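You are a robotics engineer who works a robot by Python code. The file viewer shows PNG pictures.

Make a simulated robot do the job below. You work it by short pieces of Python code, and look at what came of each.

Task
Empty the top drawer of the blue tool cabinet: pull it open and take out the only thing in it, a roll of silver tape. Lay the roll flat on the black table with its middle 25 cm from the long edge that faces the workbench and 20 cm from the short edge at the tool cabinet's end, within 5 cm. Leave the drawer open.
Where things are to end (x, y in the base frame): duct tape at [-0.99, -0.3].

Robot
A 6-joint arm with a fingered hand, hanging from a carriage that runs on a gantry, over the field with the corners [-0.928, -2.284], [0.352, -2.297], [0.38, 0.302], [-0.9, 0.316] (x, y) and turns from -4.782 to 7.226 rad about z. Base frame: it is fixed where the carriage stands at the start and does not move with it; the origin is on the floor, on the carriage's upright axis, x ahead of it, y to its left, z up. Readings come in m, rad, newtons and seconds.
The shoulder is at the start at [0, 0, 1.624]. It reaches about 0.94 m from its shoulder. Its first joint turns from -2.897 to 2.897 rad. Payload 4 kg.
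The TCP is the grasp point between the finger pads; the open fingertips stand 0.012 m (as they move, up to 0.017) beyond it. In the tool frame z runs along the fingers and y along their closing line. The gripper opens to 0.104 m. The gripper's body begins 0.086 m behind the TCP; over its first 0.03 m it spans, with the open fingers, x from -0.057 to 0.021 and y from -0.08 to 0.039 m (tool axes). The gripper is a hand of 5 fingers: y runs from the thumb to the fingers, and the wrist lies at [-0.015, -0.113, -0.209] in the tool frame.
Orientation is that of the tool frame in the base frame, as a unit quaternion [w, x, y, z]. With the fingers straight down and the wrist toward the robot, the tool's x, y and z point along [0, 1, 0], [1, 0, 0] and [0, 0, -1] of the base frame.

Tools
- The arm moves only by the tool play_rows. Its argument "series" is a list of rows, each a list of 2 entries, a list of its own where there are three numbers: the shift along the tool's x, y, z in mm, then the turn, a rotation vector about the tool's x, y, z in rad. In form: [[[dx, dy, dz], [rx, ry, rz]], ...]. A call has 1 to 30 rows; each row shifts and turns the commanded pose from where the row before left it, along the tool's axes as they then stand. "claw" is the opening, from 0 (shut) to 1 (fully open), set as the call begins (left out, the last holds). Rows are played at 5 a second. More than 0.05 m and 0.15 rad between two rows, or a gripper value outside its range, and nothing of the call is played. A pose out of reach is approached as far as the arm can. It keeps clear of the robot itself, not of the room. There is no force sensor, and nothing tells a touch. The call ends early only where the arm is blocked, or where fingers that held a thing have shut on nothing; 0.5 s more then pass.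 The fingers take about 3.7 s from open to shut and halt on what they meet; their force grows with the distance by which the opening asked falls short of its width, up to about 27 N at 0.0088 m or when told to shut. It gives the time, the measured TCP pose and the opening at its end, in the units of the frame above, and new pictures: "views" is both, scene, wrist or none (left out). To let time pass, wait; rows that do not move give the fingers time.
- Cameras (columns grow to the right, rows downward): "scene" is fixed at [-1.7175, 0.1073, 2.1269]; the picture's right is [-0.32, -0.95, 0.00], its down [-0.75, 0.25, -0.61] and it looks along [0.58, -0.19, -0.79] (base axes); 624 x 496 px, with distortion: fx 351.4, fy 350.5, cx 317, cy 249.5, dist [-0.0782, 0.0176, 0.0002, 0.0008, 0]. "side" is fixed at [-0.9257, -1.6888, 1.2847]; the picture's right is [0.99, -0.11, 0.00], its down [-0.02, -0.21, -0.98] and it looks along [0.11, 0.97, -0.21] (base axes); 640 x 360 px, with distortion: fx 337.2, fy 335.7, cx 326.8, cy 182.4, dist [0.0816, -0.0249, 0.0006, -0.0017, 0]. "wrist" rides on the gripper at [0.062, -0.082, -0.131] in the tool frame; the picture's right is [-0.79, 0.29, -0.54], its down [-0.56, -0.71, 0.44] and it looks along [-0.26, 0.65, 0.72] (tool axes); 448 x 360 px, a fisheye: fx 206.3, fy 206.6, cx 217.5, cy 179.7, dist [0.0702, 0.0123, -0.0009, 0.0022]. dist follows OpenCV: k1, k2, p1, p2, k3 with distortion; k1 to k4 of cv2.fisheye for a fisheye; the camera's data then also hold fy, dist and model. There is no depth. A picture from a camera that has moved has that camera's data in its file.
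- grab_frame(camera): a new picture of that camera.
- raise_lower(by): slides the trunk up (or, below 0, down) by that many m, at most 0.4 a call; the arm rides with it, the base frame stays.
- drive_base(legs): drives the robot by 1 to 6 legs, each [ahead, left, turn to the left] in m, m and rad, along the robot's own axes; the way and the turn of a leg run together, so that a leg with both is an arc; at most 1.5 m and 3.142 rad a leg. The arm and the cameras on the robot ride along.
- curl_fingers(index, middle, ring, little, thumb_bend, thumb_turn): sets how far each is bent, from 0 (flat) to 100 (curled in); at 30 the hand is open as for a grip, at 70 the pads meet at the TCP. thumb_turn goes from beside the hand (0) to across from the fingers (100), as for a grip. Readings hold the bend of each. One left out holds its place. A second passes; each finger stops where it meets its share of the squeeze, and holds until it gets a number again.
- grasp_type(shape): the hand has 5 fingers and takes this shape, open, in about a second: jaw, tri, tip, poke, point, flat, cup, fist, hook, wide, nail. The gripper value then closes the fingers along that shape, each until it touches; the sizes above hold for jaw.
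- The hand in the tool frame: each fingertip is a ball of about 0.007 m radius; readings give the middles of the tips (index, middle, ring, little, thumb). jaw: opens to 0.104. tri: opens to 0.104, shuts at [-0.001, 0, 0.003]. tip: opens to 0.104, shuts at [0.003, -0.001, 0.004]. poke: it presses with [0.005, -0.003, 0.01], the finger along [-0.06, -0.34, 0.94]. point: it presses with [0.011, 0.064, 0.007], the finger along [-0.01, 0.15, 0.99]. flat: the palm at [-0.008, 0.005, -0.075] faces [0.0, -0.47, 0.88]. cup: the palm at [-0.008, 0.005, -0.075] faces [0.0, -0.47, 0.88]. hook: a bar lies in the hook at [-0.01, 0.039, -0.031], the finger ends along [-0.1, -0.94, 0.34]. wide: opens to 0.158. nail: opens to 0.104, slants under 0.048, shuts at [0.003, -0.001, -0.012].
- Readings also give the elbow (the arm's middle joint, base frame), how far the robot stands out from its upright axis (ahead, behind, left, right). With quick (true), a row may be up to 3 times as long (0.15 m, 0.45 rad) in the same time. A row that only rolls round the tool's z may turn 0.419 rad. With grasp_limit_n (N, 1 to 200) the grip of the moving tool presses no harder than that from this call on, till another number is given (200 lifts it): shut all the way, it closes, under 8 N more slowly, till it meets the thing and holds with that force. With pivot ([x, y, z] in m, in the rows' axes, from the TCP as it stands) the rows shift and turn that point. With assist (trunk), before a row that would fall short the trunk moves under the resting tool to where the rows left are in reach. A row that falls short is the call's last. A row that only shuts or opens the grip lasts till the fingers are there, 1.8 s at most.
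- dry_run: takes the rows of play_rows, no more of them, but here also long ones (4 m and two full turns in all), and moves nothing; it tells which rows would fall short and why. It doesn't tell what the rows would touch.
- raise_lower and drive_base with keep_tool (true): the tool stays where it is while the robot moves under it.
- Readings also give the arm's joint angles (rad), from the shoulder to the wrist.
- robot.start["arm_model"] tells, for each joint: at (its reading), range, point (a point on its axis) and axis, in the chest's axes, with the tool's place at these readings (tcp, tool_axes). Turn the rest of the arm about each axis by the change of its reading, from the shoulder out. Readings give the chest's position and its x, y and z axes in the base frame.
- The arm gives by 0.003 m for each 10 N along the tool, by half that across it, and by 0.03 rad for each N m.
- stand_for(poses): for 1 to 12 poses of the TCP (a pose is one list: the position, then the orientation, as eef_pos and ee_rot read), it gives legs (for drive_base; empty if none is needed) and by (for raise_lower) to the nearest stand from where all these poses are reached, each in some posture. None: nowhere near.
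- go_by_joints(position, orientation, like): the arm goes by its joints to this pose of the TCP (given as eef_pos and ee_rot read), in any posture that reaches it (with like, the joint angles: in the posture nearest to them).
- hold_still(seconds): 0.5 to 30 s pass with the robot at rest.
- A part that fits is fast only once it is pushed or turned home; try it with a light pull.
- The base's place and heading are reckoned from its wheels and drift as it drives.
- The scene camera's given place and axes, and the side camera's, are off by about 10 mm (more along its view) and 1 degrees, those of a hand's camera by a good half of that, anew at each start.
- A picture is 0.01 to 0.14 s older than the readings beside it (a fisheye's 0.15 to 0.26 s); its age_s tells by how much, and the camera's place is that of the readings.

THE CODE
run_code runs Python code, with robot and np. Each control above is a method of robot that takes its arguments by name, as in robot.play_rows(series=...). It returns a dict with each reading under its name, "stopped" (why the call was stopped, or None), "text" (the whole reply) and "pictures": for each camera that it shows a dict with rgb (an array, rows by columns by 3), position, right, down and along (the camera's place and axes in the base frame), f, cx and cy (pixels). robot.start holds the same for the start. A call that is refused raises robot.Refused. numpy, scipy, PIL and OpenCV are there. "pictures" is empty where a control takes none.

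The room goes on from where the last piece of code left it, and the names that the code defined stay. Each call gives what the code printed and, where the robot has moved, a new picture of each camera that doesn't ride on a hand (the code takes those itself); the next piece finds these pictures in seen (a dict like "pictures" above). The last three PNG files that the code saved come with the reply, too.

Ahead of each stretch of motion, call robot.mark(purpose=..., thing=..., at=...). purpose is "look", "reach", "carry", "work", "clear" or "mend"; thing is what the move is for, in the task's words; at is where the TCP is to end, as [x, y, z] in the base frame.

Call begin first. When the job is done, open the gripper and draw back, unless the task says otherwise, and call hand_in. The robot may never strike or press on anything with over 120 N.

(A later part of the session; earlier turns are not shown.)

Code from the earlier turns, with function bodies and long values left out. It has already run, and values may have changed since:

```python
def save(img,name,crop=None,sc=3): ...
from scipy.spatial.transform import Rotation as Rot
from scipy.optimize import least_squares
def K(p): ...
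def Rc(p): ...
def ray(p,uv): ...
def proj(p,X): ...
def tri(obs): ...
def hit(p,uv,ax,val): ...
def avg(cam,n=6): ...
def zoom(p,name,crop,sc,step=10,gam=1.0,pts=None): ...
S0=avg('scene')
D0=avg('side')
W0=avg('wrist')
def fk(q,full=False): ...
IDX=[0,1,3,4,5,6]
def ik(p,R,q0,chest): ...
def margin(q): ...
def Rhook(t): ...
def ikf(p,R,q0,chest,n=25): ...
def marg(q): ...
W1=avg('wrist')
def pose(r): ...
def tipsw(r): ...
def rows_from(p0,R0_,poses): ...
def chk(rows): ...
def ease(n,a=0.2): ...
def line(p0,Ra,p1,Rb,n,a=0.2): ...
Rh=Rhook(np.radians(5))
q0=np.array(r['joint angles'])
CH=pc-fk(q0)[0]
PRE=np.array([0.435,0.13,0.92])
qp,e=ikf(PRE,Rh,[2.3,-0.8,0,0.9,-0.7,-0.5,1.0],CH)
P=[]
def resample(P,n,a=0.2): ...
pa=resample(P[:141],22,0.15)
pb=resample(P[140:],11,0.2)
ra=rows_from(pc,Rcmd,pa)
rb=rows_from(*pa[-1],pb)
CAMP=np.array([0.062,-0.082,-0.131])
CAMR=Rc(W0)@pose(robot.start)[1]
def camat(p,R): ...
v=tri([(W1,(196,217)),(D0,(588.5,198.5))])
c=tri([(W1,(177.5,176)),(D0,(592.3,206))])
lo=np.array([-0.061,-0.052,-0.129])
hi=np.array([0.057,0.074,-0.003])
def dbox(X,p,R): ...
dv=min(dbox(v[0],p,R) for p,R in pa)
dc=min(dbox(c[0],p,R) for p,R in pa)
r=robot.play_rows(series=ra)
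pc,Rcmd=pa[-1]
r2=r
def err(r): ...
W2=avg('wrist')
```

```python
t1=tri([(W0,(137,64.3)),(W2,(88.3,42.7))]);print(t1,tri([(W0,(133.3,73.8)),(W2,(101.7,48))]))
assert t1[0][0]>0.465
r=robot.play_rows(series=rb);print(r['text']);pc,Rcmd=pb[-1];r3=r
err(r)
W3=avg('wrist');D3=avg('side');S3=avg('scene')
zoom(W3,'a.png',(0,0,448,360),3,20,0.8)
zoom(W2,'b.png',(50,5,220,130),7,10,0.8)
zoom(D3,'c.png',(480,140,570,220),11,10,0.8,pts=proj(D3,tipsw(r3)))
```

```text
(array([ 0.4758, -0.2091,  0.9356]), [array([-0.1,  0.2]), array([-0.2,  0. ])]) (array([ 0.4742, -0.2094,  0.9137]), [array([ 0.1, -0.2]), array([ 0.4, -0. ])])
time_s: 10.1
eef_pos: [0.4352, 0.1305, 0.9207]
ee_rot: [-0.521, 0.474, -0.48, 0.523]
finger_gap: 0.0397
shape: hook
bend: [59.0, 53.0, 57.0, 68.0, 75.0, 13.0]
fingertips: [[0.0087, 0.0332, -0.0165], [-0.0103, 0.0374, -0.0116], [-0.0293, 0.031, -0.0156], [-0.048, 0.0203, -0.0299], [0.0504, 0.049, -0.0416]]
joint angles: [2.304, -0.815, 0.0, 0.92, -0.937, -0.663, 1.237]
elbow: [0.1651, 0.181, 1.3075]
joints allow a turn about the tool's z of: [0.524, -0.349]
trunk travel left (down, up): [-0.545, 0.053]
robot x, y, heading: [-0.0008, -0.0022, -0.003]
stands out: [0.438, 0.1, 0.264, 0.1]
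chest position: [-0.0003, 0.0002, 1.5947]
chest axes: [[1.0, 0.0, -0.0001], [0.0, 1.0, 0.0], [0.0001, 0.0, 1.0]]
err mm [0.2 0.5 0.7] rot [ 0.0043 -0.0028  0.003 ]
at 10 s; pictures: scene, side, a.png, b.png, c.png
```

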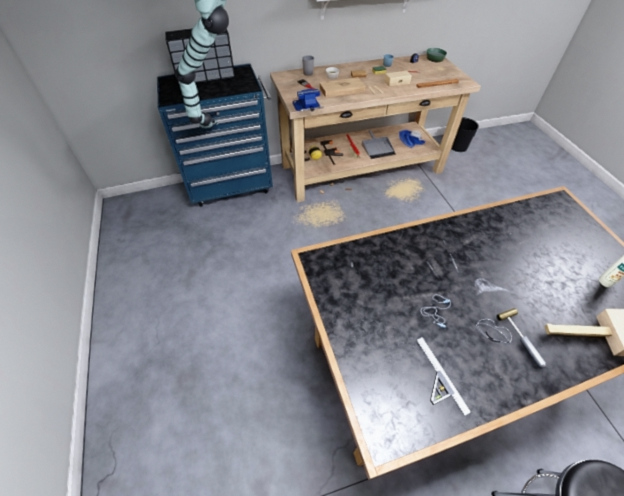

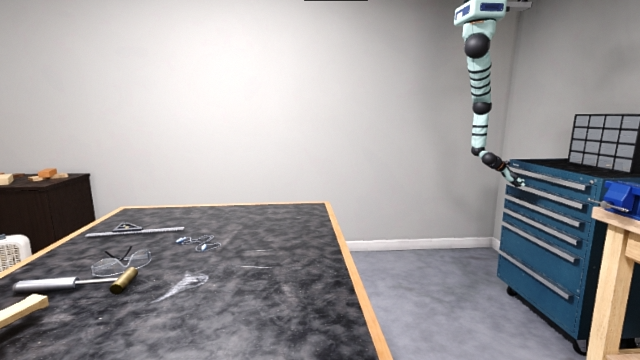

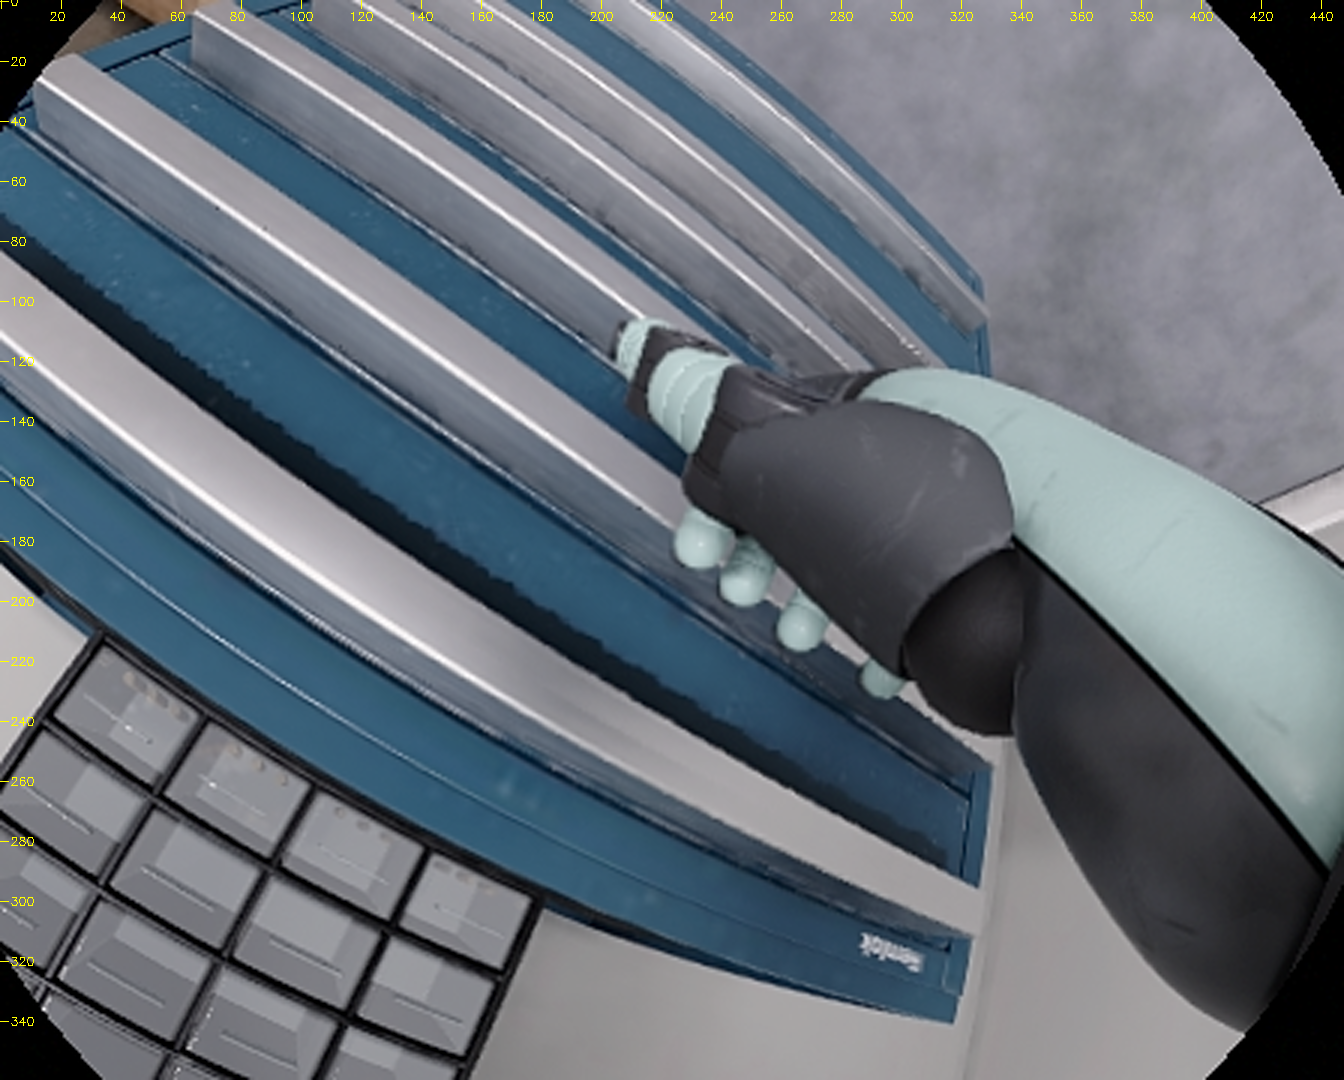

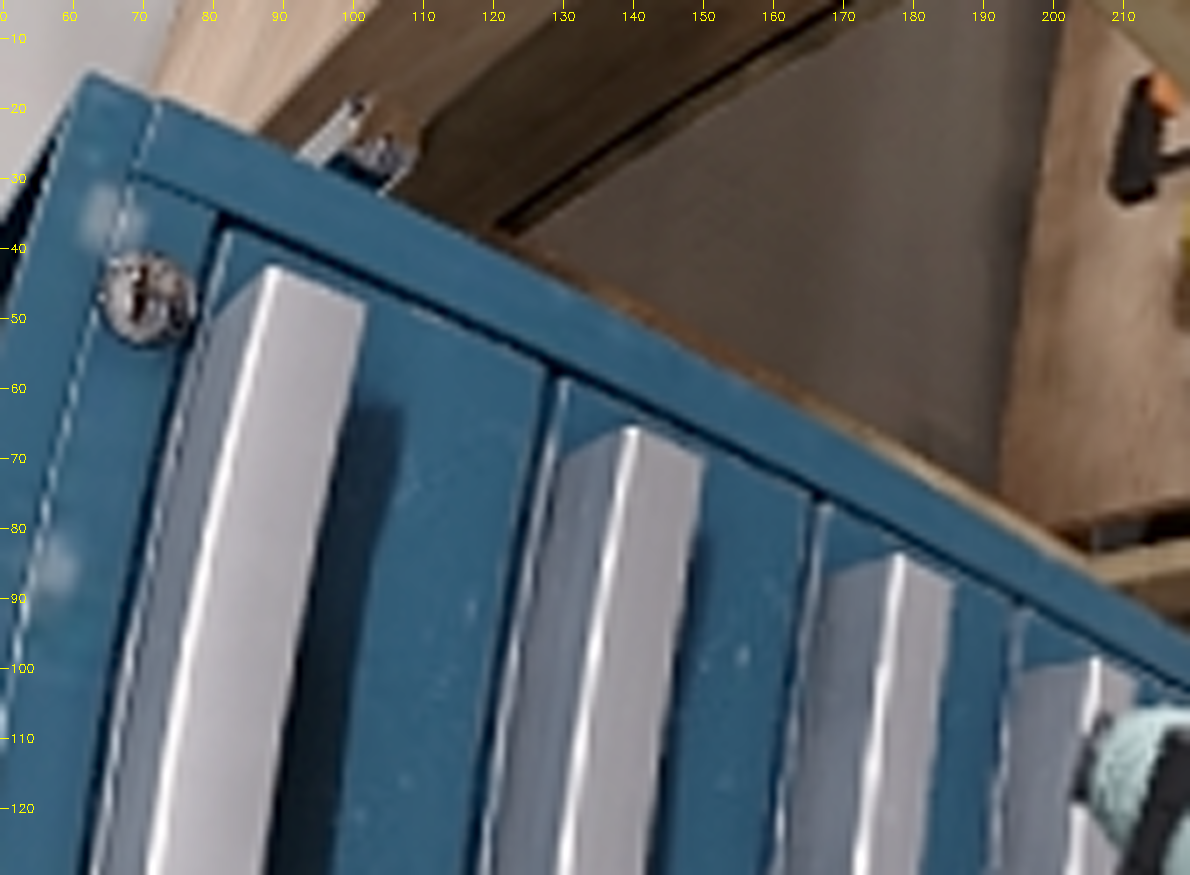

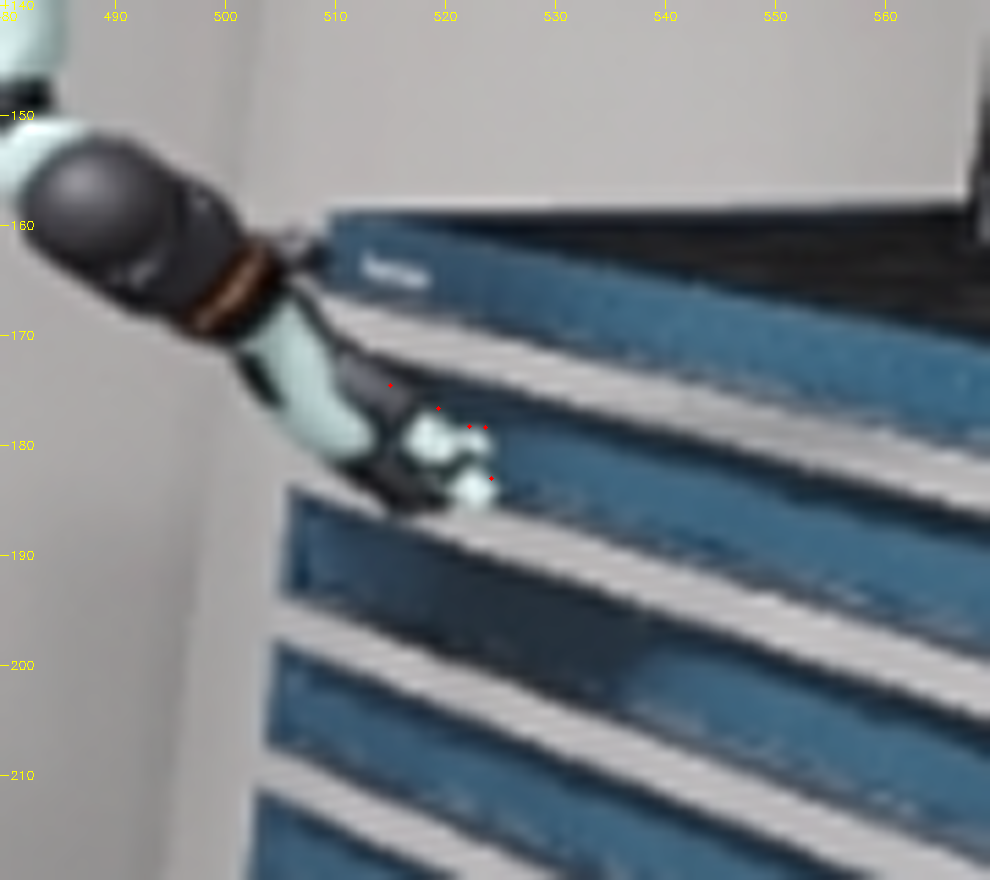

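```python
zoom(W3,'a.png',(0,0,140,150),8,10,0.8)
zoom(W3,'b.png',(190,150,345,345),6,10,0.8,pts=proj(W3,tipsw(r3)))
zoom(W2,'c.png',(50,230,270,360),6,10,0.8)
```

```text
at 10 s; pictures: a.png, b.png, c.png
```

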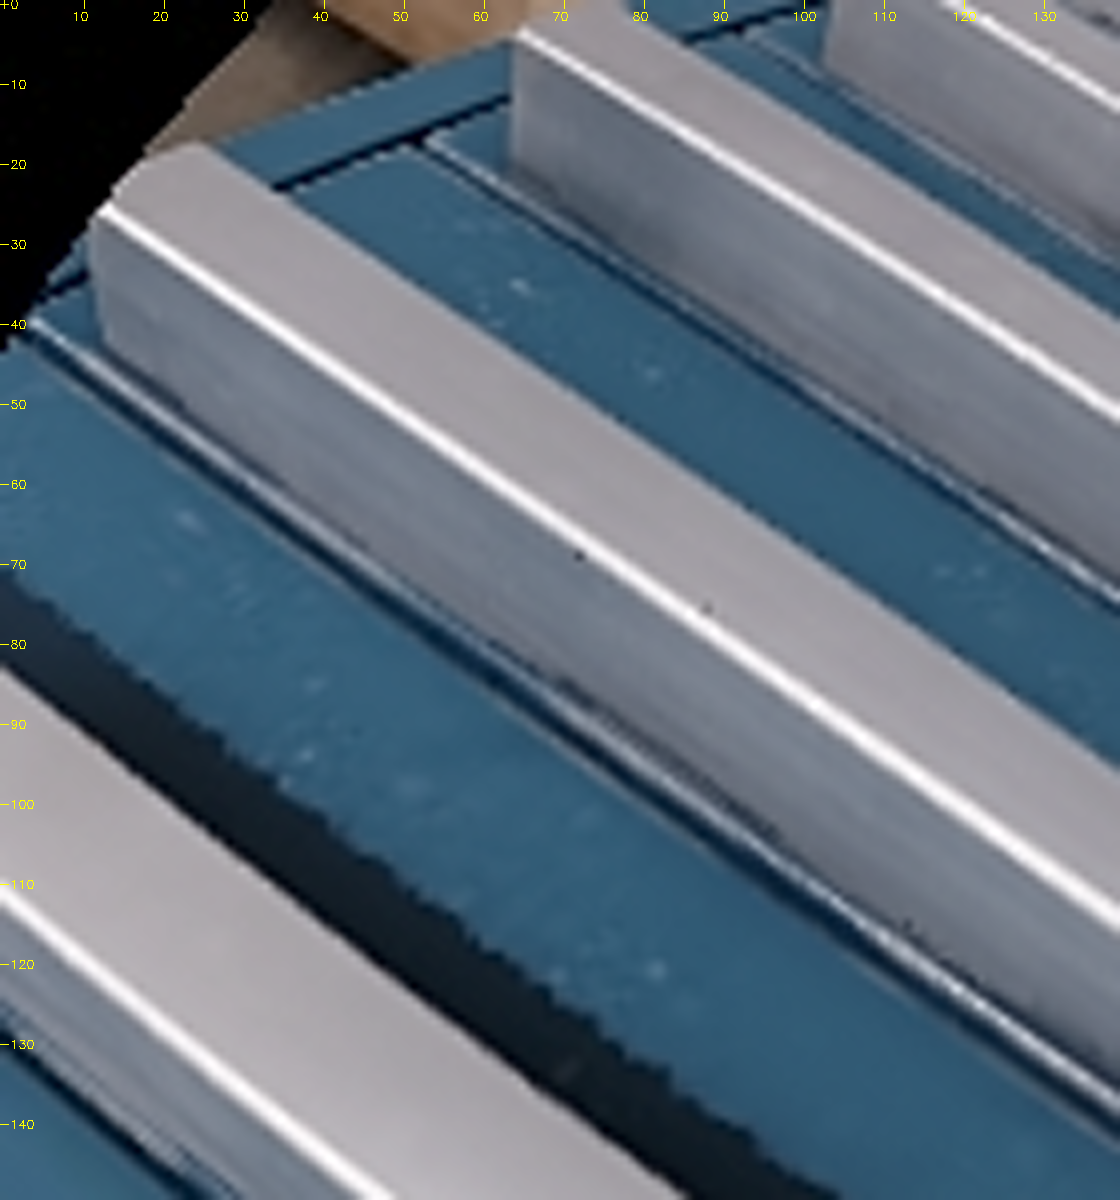

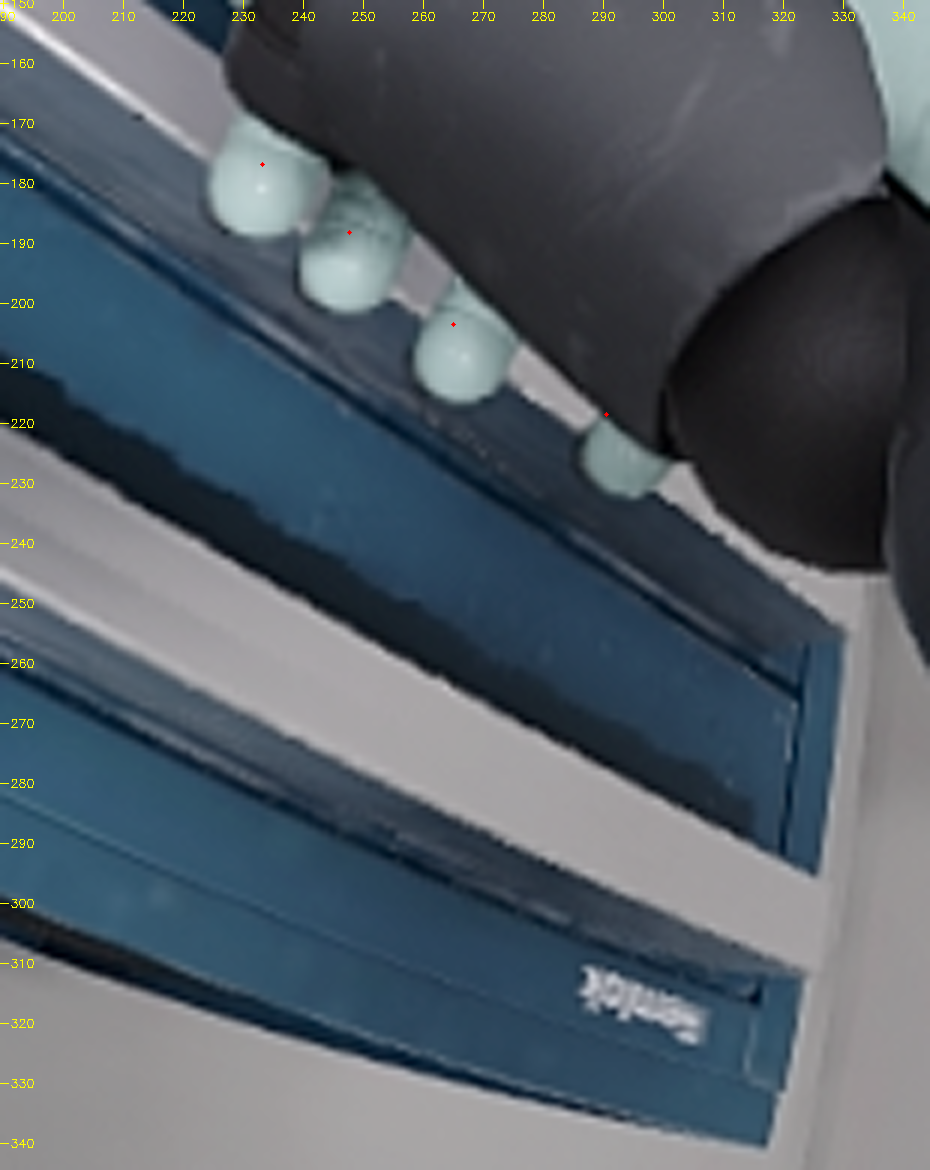

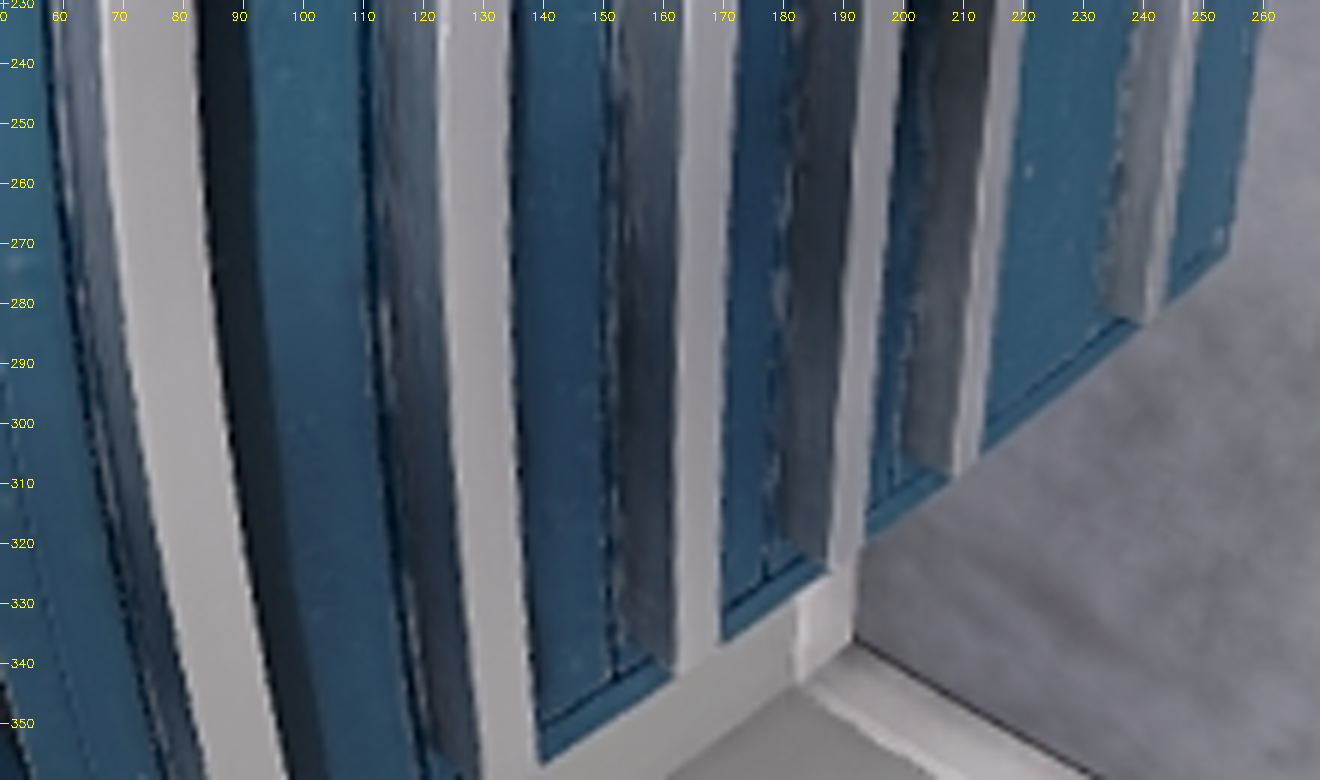

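```python
def corr(p,d):
    c=dict(p);M=Rc(p);c['position']=np.array(p['position'])+M.T@d[:3]
    M=Rot.from_rotvec(d[3:]).as_matrix()@M;c['right'],c['down'],c['along']=M;return c
def Z(x,y,crop,sc): return (x/sc-.5+crop[0],y/sc-.5+crop[1])
cams={'W0':(W0,0),'W2':(W2,0),'W3':(W3,0),'D':(D0,1),'S':(S0,2)}
# handle corners (k, kind: t top-front, b bottom-front, k back) at right end
a0=lambda x,y:Z(x,y,(85,30),10);a2=lambda x,y:Z(x,y,(50,5),7);a3=lambda x,y:Z(x,y,(0,0),8);b3=lambda x,y:Z(x,y,(190,150),6);c2=lambda x,y:Z(x,y,(50,230),6);f3=lambda x,y:Z(x,y,(0,0),3);f0=lambda x,y:Z(x,y,(0,0),5)
cor=[('W0',0,'t',a0(525,349)),('W0',0,'b',a0(487,443)),('W0',0,'k',a0(617,303)),('W0',1,'t',a0(408,686)),('W0',1,'b',a0(381,755)),('W0',1,'k',a0(488,623)),('W0',2,'t',a0(329,942)),('W0',2,'k',a0(394,886)),
('W2',0,'t',a2(272,267)),('W2',0,'b',a2(366,303)),('W2',0,'k',a2(214,316)),('W2',1,'t',a2(632,426)),('W2',1,'b',a2(705,460)),('W2',1,'k',a2(566,454)),('W2',2,'t',a2(899,553)),('W2',2,'b',a2(954,582)),('W2',2,'k',a2(828,571)),('W2',3,'t',a2(1096,656)),
('W3',1,'t',a3(98,207)),('W3',1,'b',a3(203,141)),('W3',1,'k',a3(106,345)),('W3',2,'t',a3(516,31)),('W3',2,'k',a3(510,172)),
('D',0,'t',(584.6,184.8)),('D',0,'b',(583.8,190)),('D',1,'t',(582,203.6)),('D',1,'b',(581.2,208.8)),('D',2,'t',(579.2,221.8)),('D',2,'b',(578.2,226.8)),
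('S',0,'t',(257,100.4)),('S',0,'b',(257.2,103.8)),('S',1,'t',(258.4,113)),('S',1,'b',(258.6,116.3))]
lin=[('W3',0,'t',a3(4,893)),('W3',0,'t',a3(378,1196)),('W3',0,'t',f3(400,612)),('W3',0,'t',b3(3,575)),('W3',0,'t',b3(400,797)),('W3',0,'t',b3(800,973)),
('W3',0,'b',a3(2,665)),('W3',0,'b',a3(688,1197)),('W3',0,'b',b3(2,423)),('W3',0,'b',b3(450,685)),('W3',0,'b',b3(815,876)),
('W3',1,'t',a3(600,558)),('W3',1,'t',a3(1116,917)),('W3',1,'t',b3(100,75)),('W3',1,'t',b3(838,628)),('W3',1,'b',a3(1117,770)),('W3',1,'k',a3(1116,1078)),('W3',2,'t',a3(1116,412)),
('W2',0,'t',a2(157,872)),('W2',0,'b',a2(264,872)),('W2',1,'t',a2(565,872)),('W2',1,'b',a2(647,872)),('W2',2,'t',a2(860,872)),
('W2',0,'t',c2(105,40)),('W2',0,'b',c2(198,40)),('W2',0,'t',c2(210,776)),('W2',0,'b',c2(289,776)),('W2',1,'t',c2(443,40)),('W2',1,'b',c2(511,40)),('W2',1,'t',c2(484,776)),('W2',1,'b',c2(537,755)),('W2',2,'t',c2(677,670)),('W2',2,'b',c2(721,635)),('W2',3,'t',c2(832,560)),
('W0',0,'t',a0(185,120)),('W0',0,'t',f0(410,138)),('W0',0,'b',f0(160,25))]
free={'cabTL':[('W3',b3(767,1148)),('S',(158,106.5)),('D',(509.3,158.7))],
'cabTR':[('W2',a2(90,70)),('W0',a0(880,250)),('D',(602.5,177.5)),('S',(261.5,91))],
'seam':[('W0',a0(582,662)),('W2',a2(555,367))],'seam2':[('W2',a2(820,497)),('W3',a3(418,142))],
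'logo':[('W3',b3(645,1008)),('S',(170.2,109.6)),('D',(515.3,164.2))],
'cabBL':[('W2',c2(1229,253)),('W0',f0(70,652))],
'spot':[('W3',b3(158,893)),('W2',c2(12,262))],
'tabA':[('S',(290.7,250)),('D',(329,201))],'tabB':[('S',(369.8,478.5)),('D',(120,206.5))],
'r1':[('S',(419.5,338.5)),('D',(183.5,228))],'r2':[('S',(467,413.5)),('D',(85.5,235))]}
tipobs=[b3(259,188),b3(346,265),b3(461,357),b3(624,455)]
fn=list(free);X0=np.array([tri([(cams[c][0],uv) for c,uv in free[n]])[0] for n in fn])
def hp(g,k,kind,y=0):
    x0,yR,z1,pit,lh,so,yaw=g
    l=np.array([so if kind=='k' else 0,y,0]);l=Rot.from_euler('z',yaw).apply(l)
    return np.array([x0,yR,z1-k*pit-(lh if kind=='b' else 0)])+l
def resid(x,wt):
    D=x[:18].reshape(3,6);g=x[18:25];X=x[25:].reshape(-1,3)
    C={n:corr(p,D[i]) for n,(p,i) in cams.items()};e=[]
    for c,k,kind,uv in cor: e+=list((proj(C[c],hp(g,k,kind))[0]-uv)/0.5)
    for c,k,kind,uv in lin:
        o,d=ray(C[c],uv);n=np.cross(hp(g,k,kind)-o,hp(g,k,kind,0.5)-o);e.append(n@d/np.linalg.norm(n)*210/0.5)
    for n,Xi in zip(fn,X):
        for c,uv in free[n]: e+=list((proj(C[c],Xi)[0]-uv)/0.8)
    e+=list(((proj(C['W3'],tipsw(r3)[:4])-tipobs)*wt).ravel())
    e+=list(D[0]/[.004,.004,.006,.007,.007,.007])+list(D[1]/[.007,.007,.012,.012,.012,.012])+list(D[2]/[.007,.007,.012,.012,.012,.012])
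    e+=[(X[fn.index('tabA')][2]-X[fn.index('tabB')][2])/0.001,(X[0][2]-X[1][2])/0.002]
    return np.array(e)
for wt in (0,0.7):
    sol=least_squares(resid,np.r_[np.zeros(18),0.48,-0.207,0.93,0.094,0.023,0.032,-0.01,X0.ravel()],args=(wt,),loss='soft_l1',x_scale=0.01)
    DD=sol.x[:18].reshape(3,6);G=sol.x[18:25];print('wt',wt,'rms',np.sqrt(np.mean(sol.fun**2)));print(DD);print(G)
    print('at hand',hp(G,0,'t',0.34),hp(G,0,'b',0.34),hp(G,0,'k',0.34),hp(G,1,'t',0.34))
    print('tips res',(proj(corr(W3,DD[0]),tipsw(r3)[:4])-tipobs).round(1).tolist())
    print(np.sqrt(np.diag(np.linalg.inv(sol.jac.T@sol.jac)))[18:25])
print(dict(zip(fn,sol.x[25:].reshape(-1,3))))
```

```text
wt 0 rms 2.1542872572426104
[[ 0.0083  0.0011 -0.0118  0.0066  0.0097  0.0074]
 [-0.0011 -0.0005 -0.0049 -0.0097  0.0045  0.0031]
 [ 0.0011 -0.001  -0.0027 -0.0064 -0.0075  0.0171]]
[ 0.4692 -0.2094  0.9412  0.0936  0.0231  0.0309 -0.0084]
at hand [0.472  0.1306 0.9412] [0.472  0.1306 0.9181] [0.5029 0.1303 0.9412] [0.472  0.1306 0.8476]
tips res [[-7.8, -6.3], [-8.2, -8.3], [-10.9, -9.1], [-14.5, -10.9]]
[0.0022 0.0006 0.0022 0.0005 0.0003 0.0008 0.0046]
wt 0.7 rms 2.3123191591731502
[[ 0.0029 -0.0034  0.0041  0.0085  0.0079  0.0052]
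 [-0.0018  0.0019 -0.0033 -0.0069  0.0004  0.0015]
 [-0.0005 -0.0019  0.0035 -0.0048 -0.0058  0.0131]]
[ 0.4798 -0.2099  0.9307  0.0931  0.0228  0.031  -0.0138]
at hand [0.4845 0.1301 0.9307] [0.4845 0.1301 0.9079] [0.5155 0.1297 0.9307] [0.4845 0.1301 0.8376]
tips res [[-1.0, -1.4], [-0.6, -2.8], [-2.0, -2.4], [-3.3, -2.9]]
code16:51: RuntimeWarning: invalid value encountered in sqrt
  print(np.sqrt(np.diag(np.linalg.inv(sol.jac.T@sol.jac)))[18:25])
[0.0019 0.0006 0.0019 0.0005 0.0004 0.0007 0.0041]
{'cabTL': array([0.5188, 0.4119, 0.975 ]), 'cabTR': array([ 0.5115, -0.2563,  0.9745]), 'seam': array([ 0.5105, -0.2347,  0.8454]), 'seam2': array([ 0.5192, -0.2392,  0.7445]), 'logo': array([0.5165, 0.3432, 0.9489]), 'cabBL': array([0.5091, 0.4035, 0.158 ]), 'spot': array([1112225.151 ,  594829.637 , -209365.4121]), 'tabA': array([-0.7401, -0.1026,  0.8544]), 'tabB': array([-1.6858, -0.0919,  0.8544]), 'r1': array([-1.3145, -0.456 ,  0.8637]), 'r2': array([-1.6164, -0.483 ,  0.8632])}
at 10 s; pictures: none, as the robot has not moved
```

```python
free.pop('spot');fn=list(free);X0=np.array([tri([(cams[c][0],uv) for c,uv in free[n]])[0] for n in fn])
for wt in (0,0.7):
    sol=least_squares(resid,np.r_[np.zeros(18),0.48,-0.207,0.93,0.094,0.023,0.032,-0.01,X0.ravel()],args=(wt,),loss='soft_l1',x_scale=0.01)
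    DD=sol.x[:18].reshape(3,6);G=sol.x[18:25];print('wt',wt,'rms',np.sqrt(np.mean(sol.fun**2)),sol.cost);print(DD);print(G)
    print('at hand',hp(G,0,'t',0.34),hp(G,0,'b',0.34),hp(G,0,'k',0.34),hp(G,1,'t',0.34))
    print('tips res',(proj(corr(W3,DD[0]),tipsw(r3)[:4])-tipobs).round(1).tolist())
    e=sol.fun;i=0
    for c in cor:
        if np.abs(e[i:i+2]).max()>1.5: print(c[:3],e[i:i+2].round(1))
        i+=2
    for c in lin:
        if abs(e[i])>1.5: print('L',c,e[i].round(1))
        i+=1
    for n in fn:
        for c,uv in free[n]:
            if np.abs(e[i:i+2]).max()>1.5: print(n,c,e[i:i+2].round(1))
            i+=2
for W,rr in ((W0,robot.start),(W2,r2),(W3,r3)):
    p,R=pose(rr);print(R.T@(W['position']-p),(Rc(W)@R).ravel())
```

```text
wt 0 rms 1.2068023131182077 48.38966198826648
[[ 0.0071  0.001  -0.0127  0.0065  0.0064  0.0073]
 [-0.0011 -0.0005 -0.005  -0.0099  0.0046  0.0032]
 [ 0.0012 -0.001  -0.003  -0.0065 -0.0075  0.0171]]
[ 0.4689 -0.2095  0.9418  0.0937  0.0231  0.031  -0.008 ]
at hand [0.4716 0.1305 0.9418] [0.4716 0.1305 0.9187] [0.5026 0.1303 0.9418] [0.4716 0.1305 0.8481]
tips res [[-7.2, -6.2], [-7.7, -8.2], [-10.5, -9.1], [-14.1, -11.0]]
('W2', 0, 'b') [2.  0.8]
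('W2', 0, 'k') [2.1 0.4]
('W3', 1, 't') [-4.1 -2.6]
('W3', 1, 'k') [1.1 1.7]
L ('W3', 0, 't', (132.83333333333334, 203.5)) -11.9
L ('W3', 0, 't', (256.1666666666667, 282.33333333333337)) 3.9
L ('W3', 0, 't', (322.83333333333337, 311.66666666666663)) 2.7
L ('W3', 1, 't', (329.16666666666663, 254.16666666666669)) 2.8
wt 0.7 rms 1.4218990724398834 71.93009321177952
[[ 0.0021 -0.0035  0.0027  0.0087  0.0047  0.0055]
 [-0.0017  0.0018 -0.004  -0.0071  0.0008  0.0016]
 [-0.0003 -0.0018  0.0026 -0.005  -0.0059  0.0134]]
[ 0.4793 -0.21    0.9315  0.0933  0.0229  0.031  -0.013 ]
at hand [0.4837 0.13   0.9315] [0.4837 0.13   0.9087] [0.5147 0.1296 0.9315] [0.4837 0.13   0.8383]
tips res [[-0.8, -1.3], [-0.5, -2.9], [-2.1, -2.6], [-3.6, -3.2]]
('W0', 0, 'b') [ 1.7 -0.5]
('W0', 1, 'b') [ 1.6 -0.2]
('W0', 2, 'k') [ 1.6 -0.9]
('W2', 0, 'b') [1.4 2.6]
('W2', 0, 'k') [1.3 2.1]
('W2', 1, 'k') [-0.6  2.5]
('W2', 2, 't') [0.6 2. ]
('W2', 2, 'b') [0.3 1.6]
('W2', 2, 'k') [-0.1  2.5]
('W2', 3, 't') [0.5 1.9]
('W3', 1, 't') [-5.6 -4.5]
('W3', 1, 'b') [-2.5 -0.6]
('W3', 2, 't') [-1.  -2.2]
('W3', 2, 'k') [-1.1 -2.6]
L ('W3', 0, 't', (46.75, 149.0)) -1.6
L ('W3', 0, 't', (132.83333333333334, 203.5)) -12.0
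L ('W3', 0, 't', (256.1666666666667, 282.33333333333337)) 4.3
L ('W3', 0, 't', (322.83333333333337, 311.66666666666663)) 3.2
L ('W3', 1, 't', (329.16666666666663, 254.16666666666669)) 2.5
L ('W2', 2, 'b', (169.66666666666669, 335.3333333333333)) -1.5
[ 0.0599 -0.0819 -0.1294] [-0.7889  0.2895 -0.542  -0.5584 -0.7058  0.4358 -0.2564  0.6464  0.7186]
[ 0.0603 -0.0814 -0.1324] [-0.7884  0.2875 -0.5439 -0.5581 -0.7057  0.4362 -0.2584  0.6475  0.7169]
[ 0.0608 -0.0815 -0.1299] [-0.7903  0.2886 -0.5406 -0.5573 -0.7056  0.4377 -0.2552  0.6472  0.7183]
at 10 s; pictures: none, as the robot has not moved
```

```python
cor=[c for c in cor if c[:3]!=('W3',1,'t')]
lin=[l for l in lin if not (l[0]=='W3' and l[2]=='t' and (l[3][0]>250 or abs(l[3][0]-132.83)<0.1))]
j0=lambda x,y:Z(x,y,(160,130),5);d0=lambda x,y:Z(x,y,(540,140),12);d3=lambda x,y:Z(x,y,(480,140),11)
T0=tipsw(robot.start);T3=tipsw(r3)
jawobs=[j0(328,200),j0(416,258),j0(508,312)]
sideX=np.array([T0[0],T0[1],T0[2],T0[3],T0[4],T3[0]]);sideobs=np.array([d0(530,356),d0(591,370),d0(651,368),d0(712,326),d0(236,362),d3(470,443)])
def tool2cam(t): return W0['position']+ (np.array(t)-np.array([0.0605,-0.0816,-0.1306]))@pose(robot.start)[1].T
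def resid2(x,wt,ws):
    D=x[:18].reshape(3,6);g=x[18:25];N=x[25:43].reshape(3,6);X=x[43:].reshape(-1,3)
    C={n:corr(p,D[i]+(N[j] if j<3 else 0)) for j,(n,(p,i)) in enumerate(cams.items())};e=[]
    for c,k,kind,uv in cor: e+=list((proj(C[c],hp(g,k,kind))[0]-uv)/0.5)
    for c,k,kind,uv in lin:
        o,d=ray(C[c],uv);n=np.cross(hp(g,k,kind)-o,hp(g,k,kind,0.5)-o);e.append(n@d/np.linalg.norm(n)*210/0.5)
    for n,Xi in zip(fn,X):
        for c,uv in free[n]: e+=list((proj(C[c],Xi)[0]-uv)/0.8)
    Cw=corr(W0,D[0])
    e+=list(((proj(Cw,tool2cam(r3['fingertips'][:4]))-tipobs)*wt).ravel())
    e+=list(((proj(Cw,tool2cam(robot.start['fingertips'][:3]))-jawobs)*wt).ravel())
    e+=list(((proj(C['D'],sideX)-sideobs)*ws).ravel())
    e+=list(D[0]/[.004,.004,.008,.007,.007,.007])+list(D[1]/[.007,.007,.014,.012,.012,.012])+list(D[2]/[.007,.007,.014,.012,.012,.012])
    e+=list((N/[.001,.001,.001,.0015,.0015,.0015]).ravel())
    e+=[(X[fn.index('tabA')][2]-X[fn.index('tabB')][2])/0.001,(X[0][2]-X[1][2])/0.002]
    return np.array(e)
for wt,ws in ((0,0),(0,1.5),(1,0),(1,1.5)):
    sol=least_squares(resid2,np.r_[np.zeros(18),0.48,-0.207,0.93,0.094,0.023,0.032,-0.01,np.zeros(18),X0.ravel()],args=(wt,ws),loss='soft_l1',x_scale=0.01)
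    DD=sol.x[:18].reshape(3,6);G=sol.x[18:25];NN=sol.x[25:43].reshape(3,6);print('wt',wt,ws,'rms',np.sqrt(np.mean(sol.fun**2)),sol.cost);print(DD);print(G)
    print('at hand',hp(G,0,'t',0.34),hp(G,0,'b',0.34),hp(G,0,'k',0.34),hp(G,1,'t',0.34))
    Cw=corr(W0,DD[0])
    print('tips res',(proj(Cw,tool2cam(r3['fingertips'][:4]))-tipobs).round(1).tolist(),(proj(Cw,tool2cam(robot.start['fingertips'][:3]))-jawobs).round(1).tolist(),proj(Cw,tool2cam(robot.start['fingertips'][4])))
    print('side',(proj(corr(D0,DD[1]),sideX)-sideobs).round(1).tolist())
    print(np.sqrt(np.diag(np.linalg.inv(sol.jac.T@sol.jac)))[18:25])
print(dict(zip(fn,sol.x[43:].reshape(-1,3))))
```

```text
wt 0 0 rms 0.46720457288482853 19.495500893326955
[[ 0.003   0.0004 -0.0035  0.0031  0.0045  0.0031]
 [-0.0019  0.0003 -0.0012 -0.0087  0.0015  0.0021]
 [-0.0002 -0.0019  0.0027 -0.0059 -0.0061  0.0141]]
[ 0.4742 -0.2093  0.9366  0.0931  0.0229  0.0309 -0.0129]
at hand [0.4786 0.1306 0.9366] [0.4786 0.1306 0.9138] [0.5096 0.1302 0.9366] [0.4786 0.1306 0.8435]
tips res [[-3.2, -5.0], [-3.3, -6.7], [-5.4, -7.0], [-7.8, -8.3]] [[-2.0, -4.0], [-4.1, -3.3], [-5.0, -4.4]] [[188.0974 289.132 ]]
side [[3.3, 2.2], [2.7, 2.1], [2.8, 2.4], [3.1, 2.4], [2.2, 2.6], [2.3, 1.9]]
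[0.0046 0.0012 0.0043 0.0007 0.0003 0.0007 0.0048]
wt 0 1.5 rms 0.5211393276399983 23.82284926605147
[[ 0.0017 -0.0019  0.0102  0.004   0.0046  0.0036]
 [ 0.0003  0.005  -0.0092 -0.0065  0.0005  0.0003]
 [-0.0005 -0.0019  0.0027 -0.0044 -0.0065  0.0142]]
[ 0.4857 -0.2111  0.9261  0.0938  0.023   0.0311 -0.0124]
at hand [0.4899 0.1289 0.9261] [0.4899 0.1289 0.903 ] [0.5211 0.1285 0.9261] [0.4899 0.1289 0.8323]
tips res [[-0.5, -2.5], [0.3, -3.5], [-0.5, -2.6], [-0.9, -2.6]] [[-0.2, -2.7], [-1.4, -1.2], [-1.1, -1.7]] [[187.274  302.8998]]
side [[0.6, -0.1], [0.0, -0.1], [-0.0, 0.1], [0.2, 0.1], [-0.3, 0.4], [0.6, 0.0]]
[0.0021 0.0011 0.002  0.0006 0.0003 0.0007 0.0048]
wt 1 0 rms 0.5350189523271551 24.884842968244406
[[ 0.0011 -0.0039  0.0103  0.0048  0.0048  0.0055]
 [-0.0011  0.0022 -0.0049 -0.0051 -0.0003  0.0011]
 [-0.0009 -0.0017  0.0054 -0.0048 -0.0061  0.0141]]
[ 0.4844 -0.2101  0.9266  0.0931  0.0229  0.0309 -0.0101]
at hand [0.4879 0.1298 0.9266] [0.4879 0.1298 0.9038] [0.5188 0.1295 0.9266] [0.4879 0.1298 0.8336]
tips res [[0.2, -0.0], [1.0, -1.1], [0.1, -0.2], [-0.4, -0.1]] [[0.5, -0.6], [-0.7, 0.8], [-0.6, 0.4]] [[188.0783 305.4467]]
side [[1.4, 0.3], [0.8, 0.2], [0.7, 0.4], [1.0, 0.5], [0.4, 0.7], [0.9, 0.1]]
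[0.0025 0.0013 0.002  0.0006 0.0003 0.0007 0.0038]
wt 1 1.5 rms 0.5490327325783528 26.398047136492316
[[ 0.0013 -0.0039  0.0115  0.0054  0.0045  0.0054]
 [ 0.0001  0.0042 -0.0088 -0.0058  0.0002  0.0005]
 [-0.0007 -0.0018  0.0035 -0.0045 -0.0065  0.0145]]
[ 0.4864 -0.2109  0.9253  0.0935  0.0229  0.031  -0.0101]
at hand [0.4899 0.1291 0.9253] [0.4899 0.1291 0.9023] [0.5209 0.1288 0.9253] [0.4899 0.1291 0.8318]
tips res [[0.1, -0.1], [0.9, -1.1], [0.2, -0.1], [-0.1, 0.2]] [[0.3, -0.8], [-0.8, 0.8], [-0.5, 0.3]] [[187.4963 306.4434]]
side [[0.6, -0.1], [-0.0, -0.2], [-0.1, 0.0], [0.2, 0.0], [-0.3, 0.3], [0.6, -0.1]]
[0.0016 0.0011 0.0014 0.0004 0.0003 0.0007 0.0037]
{'cabTL': array([0.5249, 0.4132, 0.9685]), 'cabTR': array([ 0.5202, -0.2571,  0.9683]), 'seam': array([ 0.5199, -0.2358,  0.8379]), 'seam2': array([ 0.5214, -0.2363,  0.7421]), 'logo': array([0.5228, 0.3444, 0.9425]), 'cabBL': array([0.5258, 0.419 , 0.1252]), 'tabA': array([-0.7383, -0.1041,  0.8506]), 'tabB': array([-1.6865, -0.0938,  0.8507]), 'r1': array([-1.3142, -0.4588,  0.8606]), 'r2': array([-1.6168, -0.4861,  0.8605])}
at 10 s; pictures: none, as the robot has not moved
```

```python
def wc(p): return corr(p,DD[0])
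def dc_(p): return corr(p,DD[1])
def sc_(p): return corr(p,DD[2])
robot.mark(purpose='reach',thing='top drawer of the blue tool cabinet',at=[0.517,0.13,0.946])
r=robot.curl_fingers(little=30);print(r['text']);err(r)
print(tipsw(r)-pose(r)[0])
W=avg('wrist',3);zoom(W,'a.png',(150,80,400,320),4,20,0.8,pts=proj(wc(W),tipsw(r)))
```

```text
time_s: 11.4
eef_pos: [0.4356, 0.1304, 0.9208]
ee_rot: [-0.519, 0.474, -0.481, 0.524]
finger_gap: 0.0352
shape: fingers
bend: [59.0, 53.0, 57.0, 64.0, 75.0, 13.0]
fingertips: [[0.0087, 0.0332, -0.0165], [-0.0103, 0.0374, -0.0116], [-0.0293, 0.031, -0.0156], [-0.0476, 0.0205, -0.0192], [0.0504, 0.049, -0.0416]]
joint angles: [2.306, -0.819, 0.0, 0.922, -0.935, -0.663, 1.236]
elbow: [0.1659, 0.1864, 1.3102]
trunk travel left (down, up): [-0.545, 0.053]
robot x, y, heading: [-0.0008, -0.0022, -0.003]
stands out: [0.438, 0.1, 0.265, 0.1]
chest position: [-0.0002, 0.0002, 1.5947]
chest axes: [[1.0, 0.0, 0.0], [0.0, 1.0, 0.0], [0.0, 0.0, 1.0]]
err mm [0.6 0.4 0.8] rot [ 0.0025 -0.0008 -0.0011]
[[-0.0136 -0.0085 -0.0345]
 [-0.0081  0.0105 -0.0382]
 [-0.0125  0.0295 -0.0322]
 [-0.0168  0.0479 -0.022 ]
 [-0.0377 -0.0498 -0.0526]]
at 11 s; pictures: scene, side, a.png
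```

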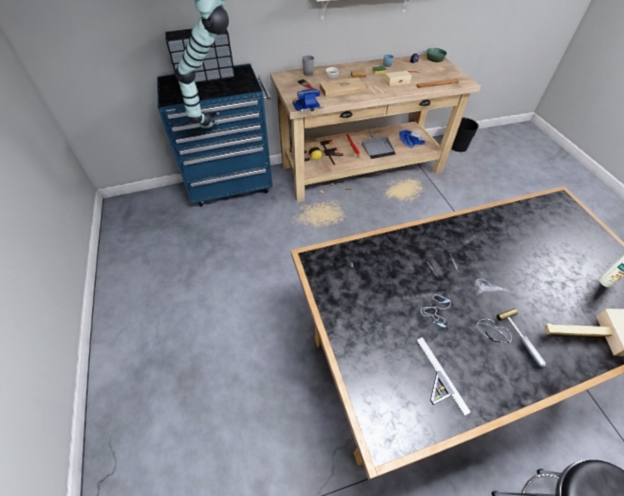

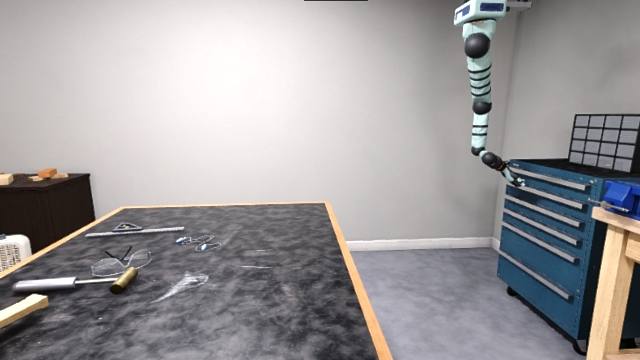

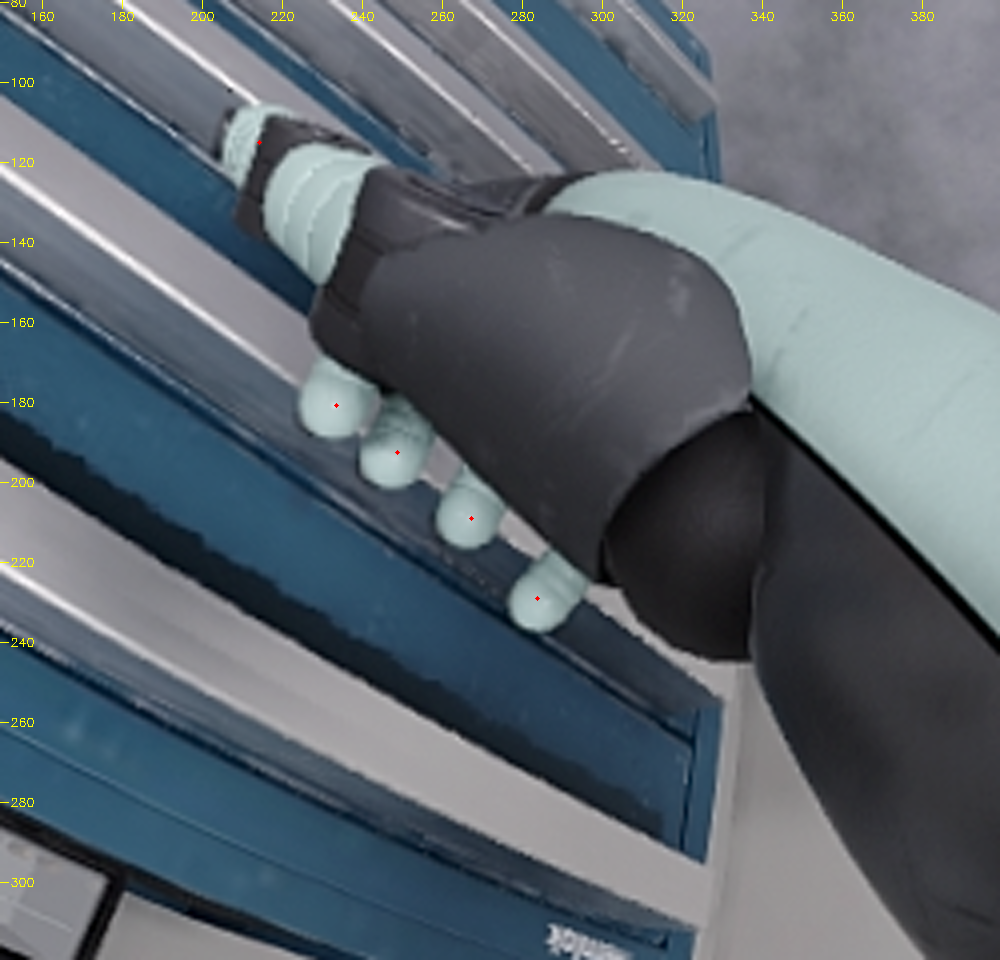

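```python
g=robot.grab_frame(camera='wrist');print(g['text'])
W=g['pictures']['wrist'];zoom(W,'a.png',(150,80,400,320),4,20,0.8)
IN=np.array([0.5165,0.13,0.92])
pa=line(pc,Rcmd,IN,Rh,7,0.35);ra=rows_from(pc,Rcmd,pa);print(robot.dry_run(series=ra)['text'])
```

```text
taken
every row is in reach
fingertips at the last pose, as now bent (base frame): [[0.504, 0.121, 0.885], [0.509, 0.139, 0.881], [0.505, 0.159, 0.887], [0.5, 0.178, 0.898], [0.479, 0.08, 0.867]]
at 11 s; pictures: scene, side, a.png
```

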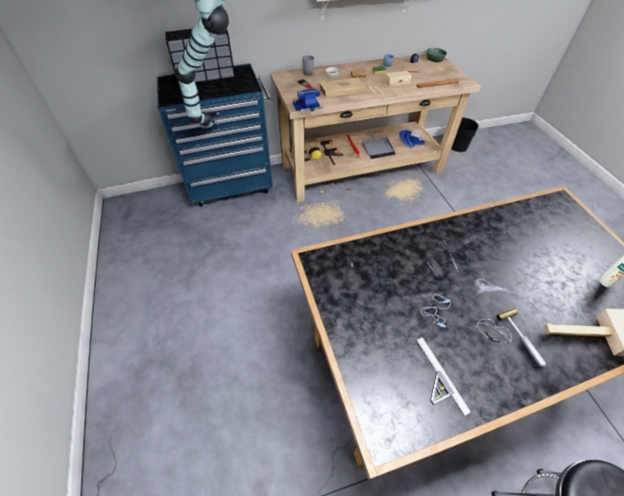

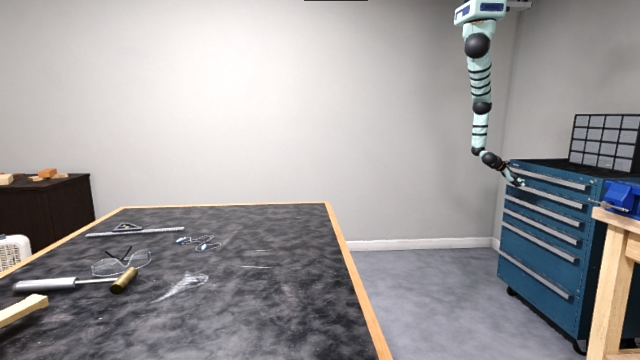

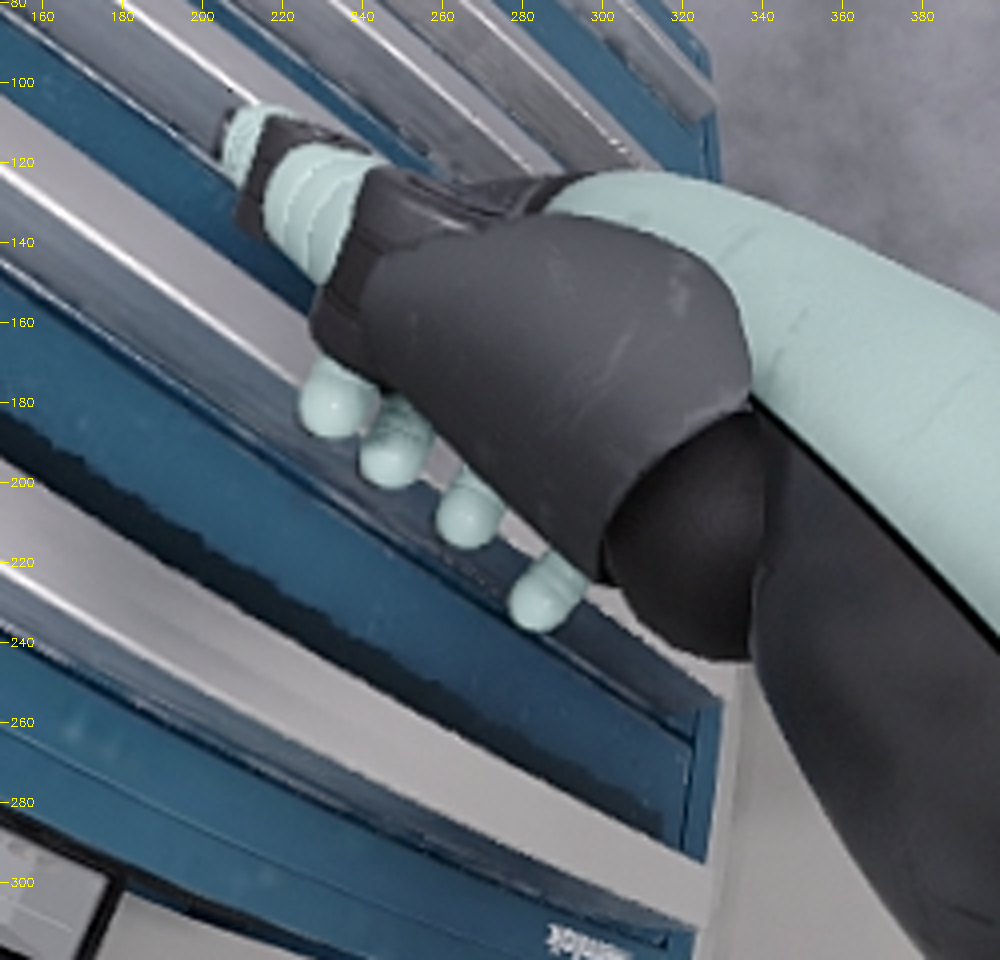

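```python
def go(poses,**kw):
    global pc,Rcmd,r
    rows=rows_from(pc,Rcmd,poses)
    r=robot.play_rows(series=rows,**kw);pc,Rcmd=poses[-1][:2]
    print(r['text']);err(r);return r
go(line(pc,Rcmd,np.array([0.478,0.13,0.918]),Rh,5,0.3))
print(tipsw(r))
```

```text
time_s: 12.9
eef_pos: [0.4779, 0.1289, 0.9182]
ee_rot: [-0.519, 0.474, -0.481, 0.524]
finger_gap: 0.0352
shape: fingers
bend: [59.0, 53.0, 57.0, 47.0, 75.0, 13.0]
fingertips: [[0.0087, 0.0332, -0.0165], [-0.0103, 0.0374, -0.0116], [-0.0293, 0.031, -0.0156], [-0.051, 0.0392, -0.0143], [0.0504, 0.049, -0.0416]]
joint angles: [2.44, -0.826, 0.0, 0.812, -0.799, -0.689, 1.007]
elbow: [0.1923, 0.1638, 1.3154]
joints allow a turn about the tool's z of: [0.349, -0.349]
trunk travel left (down, up): [-0.545, 0.053]
robot x, y, heading: [-0.0008, -0.0022, -0.003]
stands out: [0.48, 0.1, 0.256, 0.1]
chest position: [-0.0002, 0.0002, 1.5947]
chest axes: [[1.0, 0.0, 0.0], [0.0, 1.0, 0.0], [0.0, 0.0, 1.0]]
err mm [-0.1 -1.1  0.2] rot [ 0.0025 -0.0008 -0.0011]
[[0.4643 0.1204 0.8837]
 [0.4698 0.1394 0.88  ]
 [0.4654 0.1584 0.886 ]
 [0.4677 0.1801 0.878 ]
 [0.4402 0.0791 0.8656]]
at 13 s; pictures: scene, side
```

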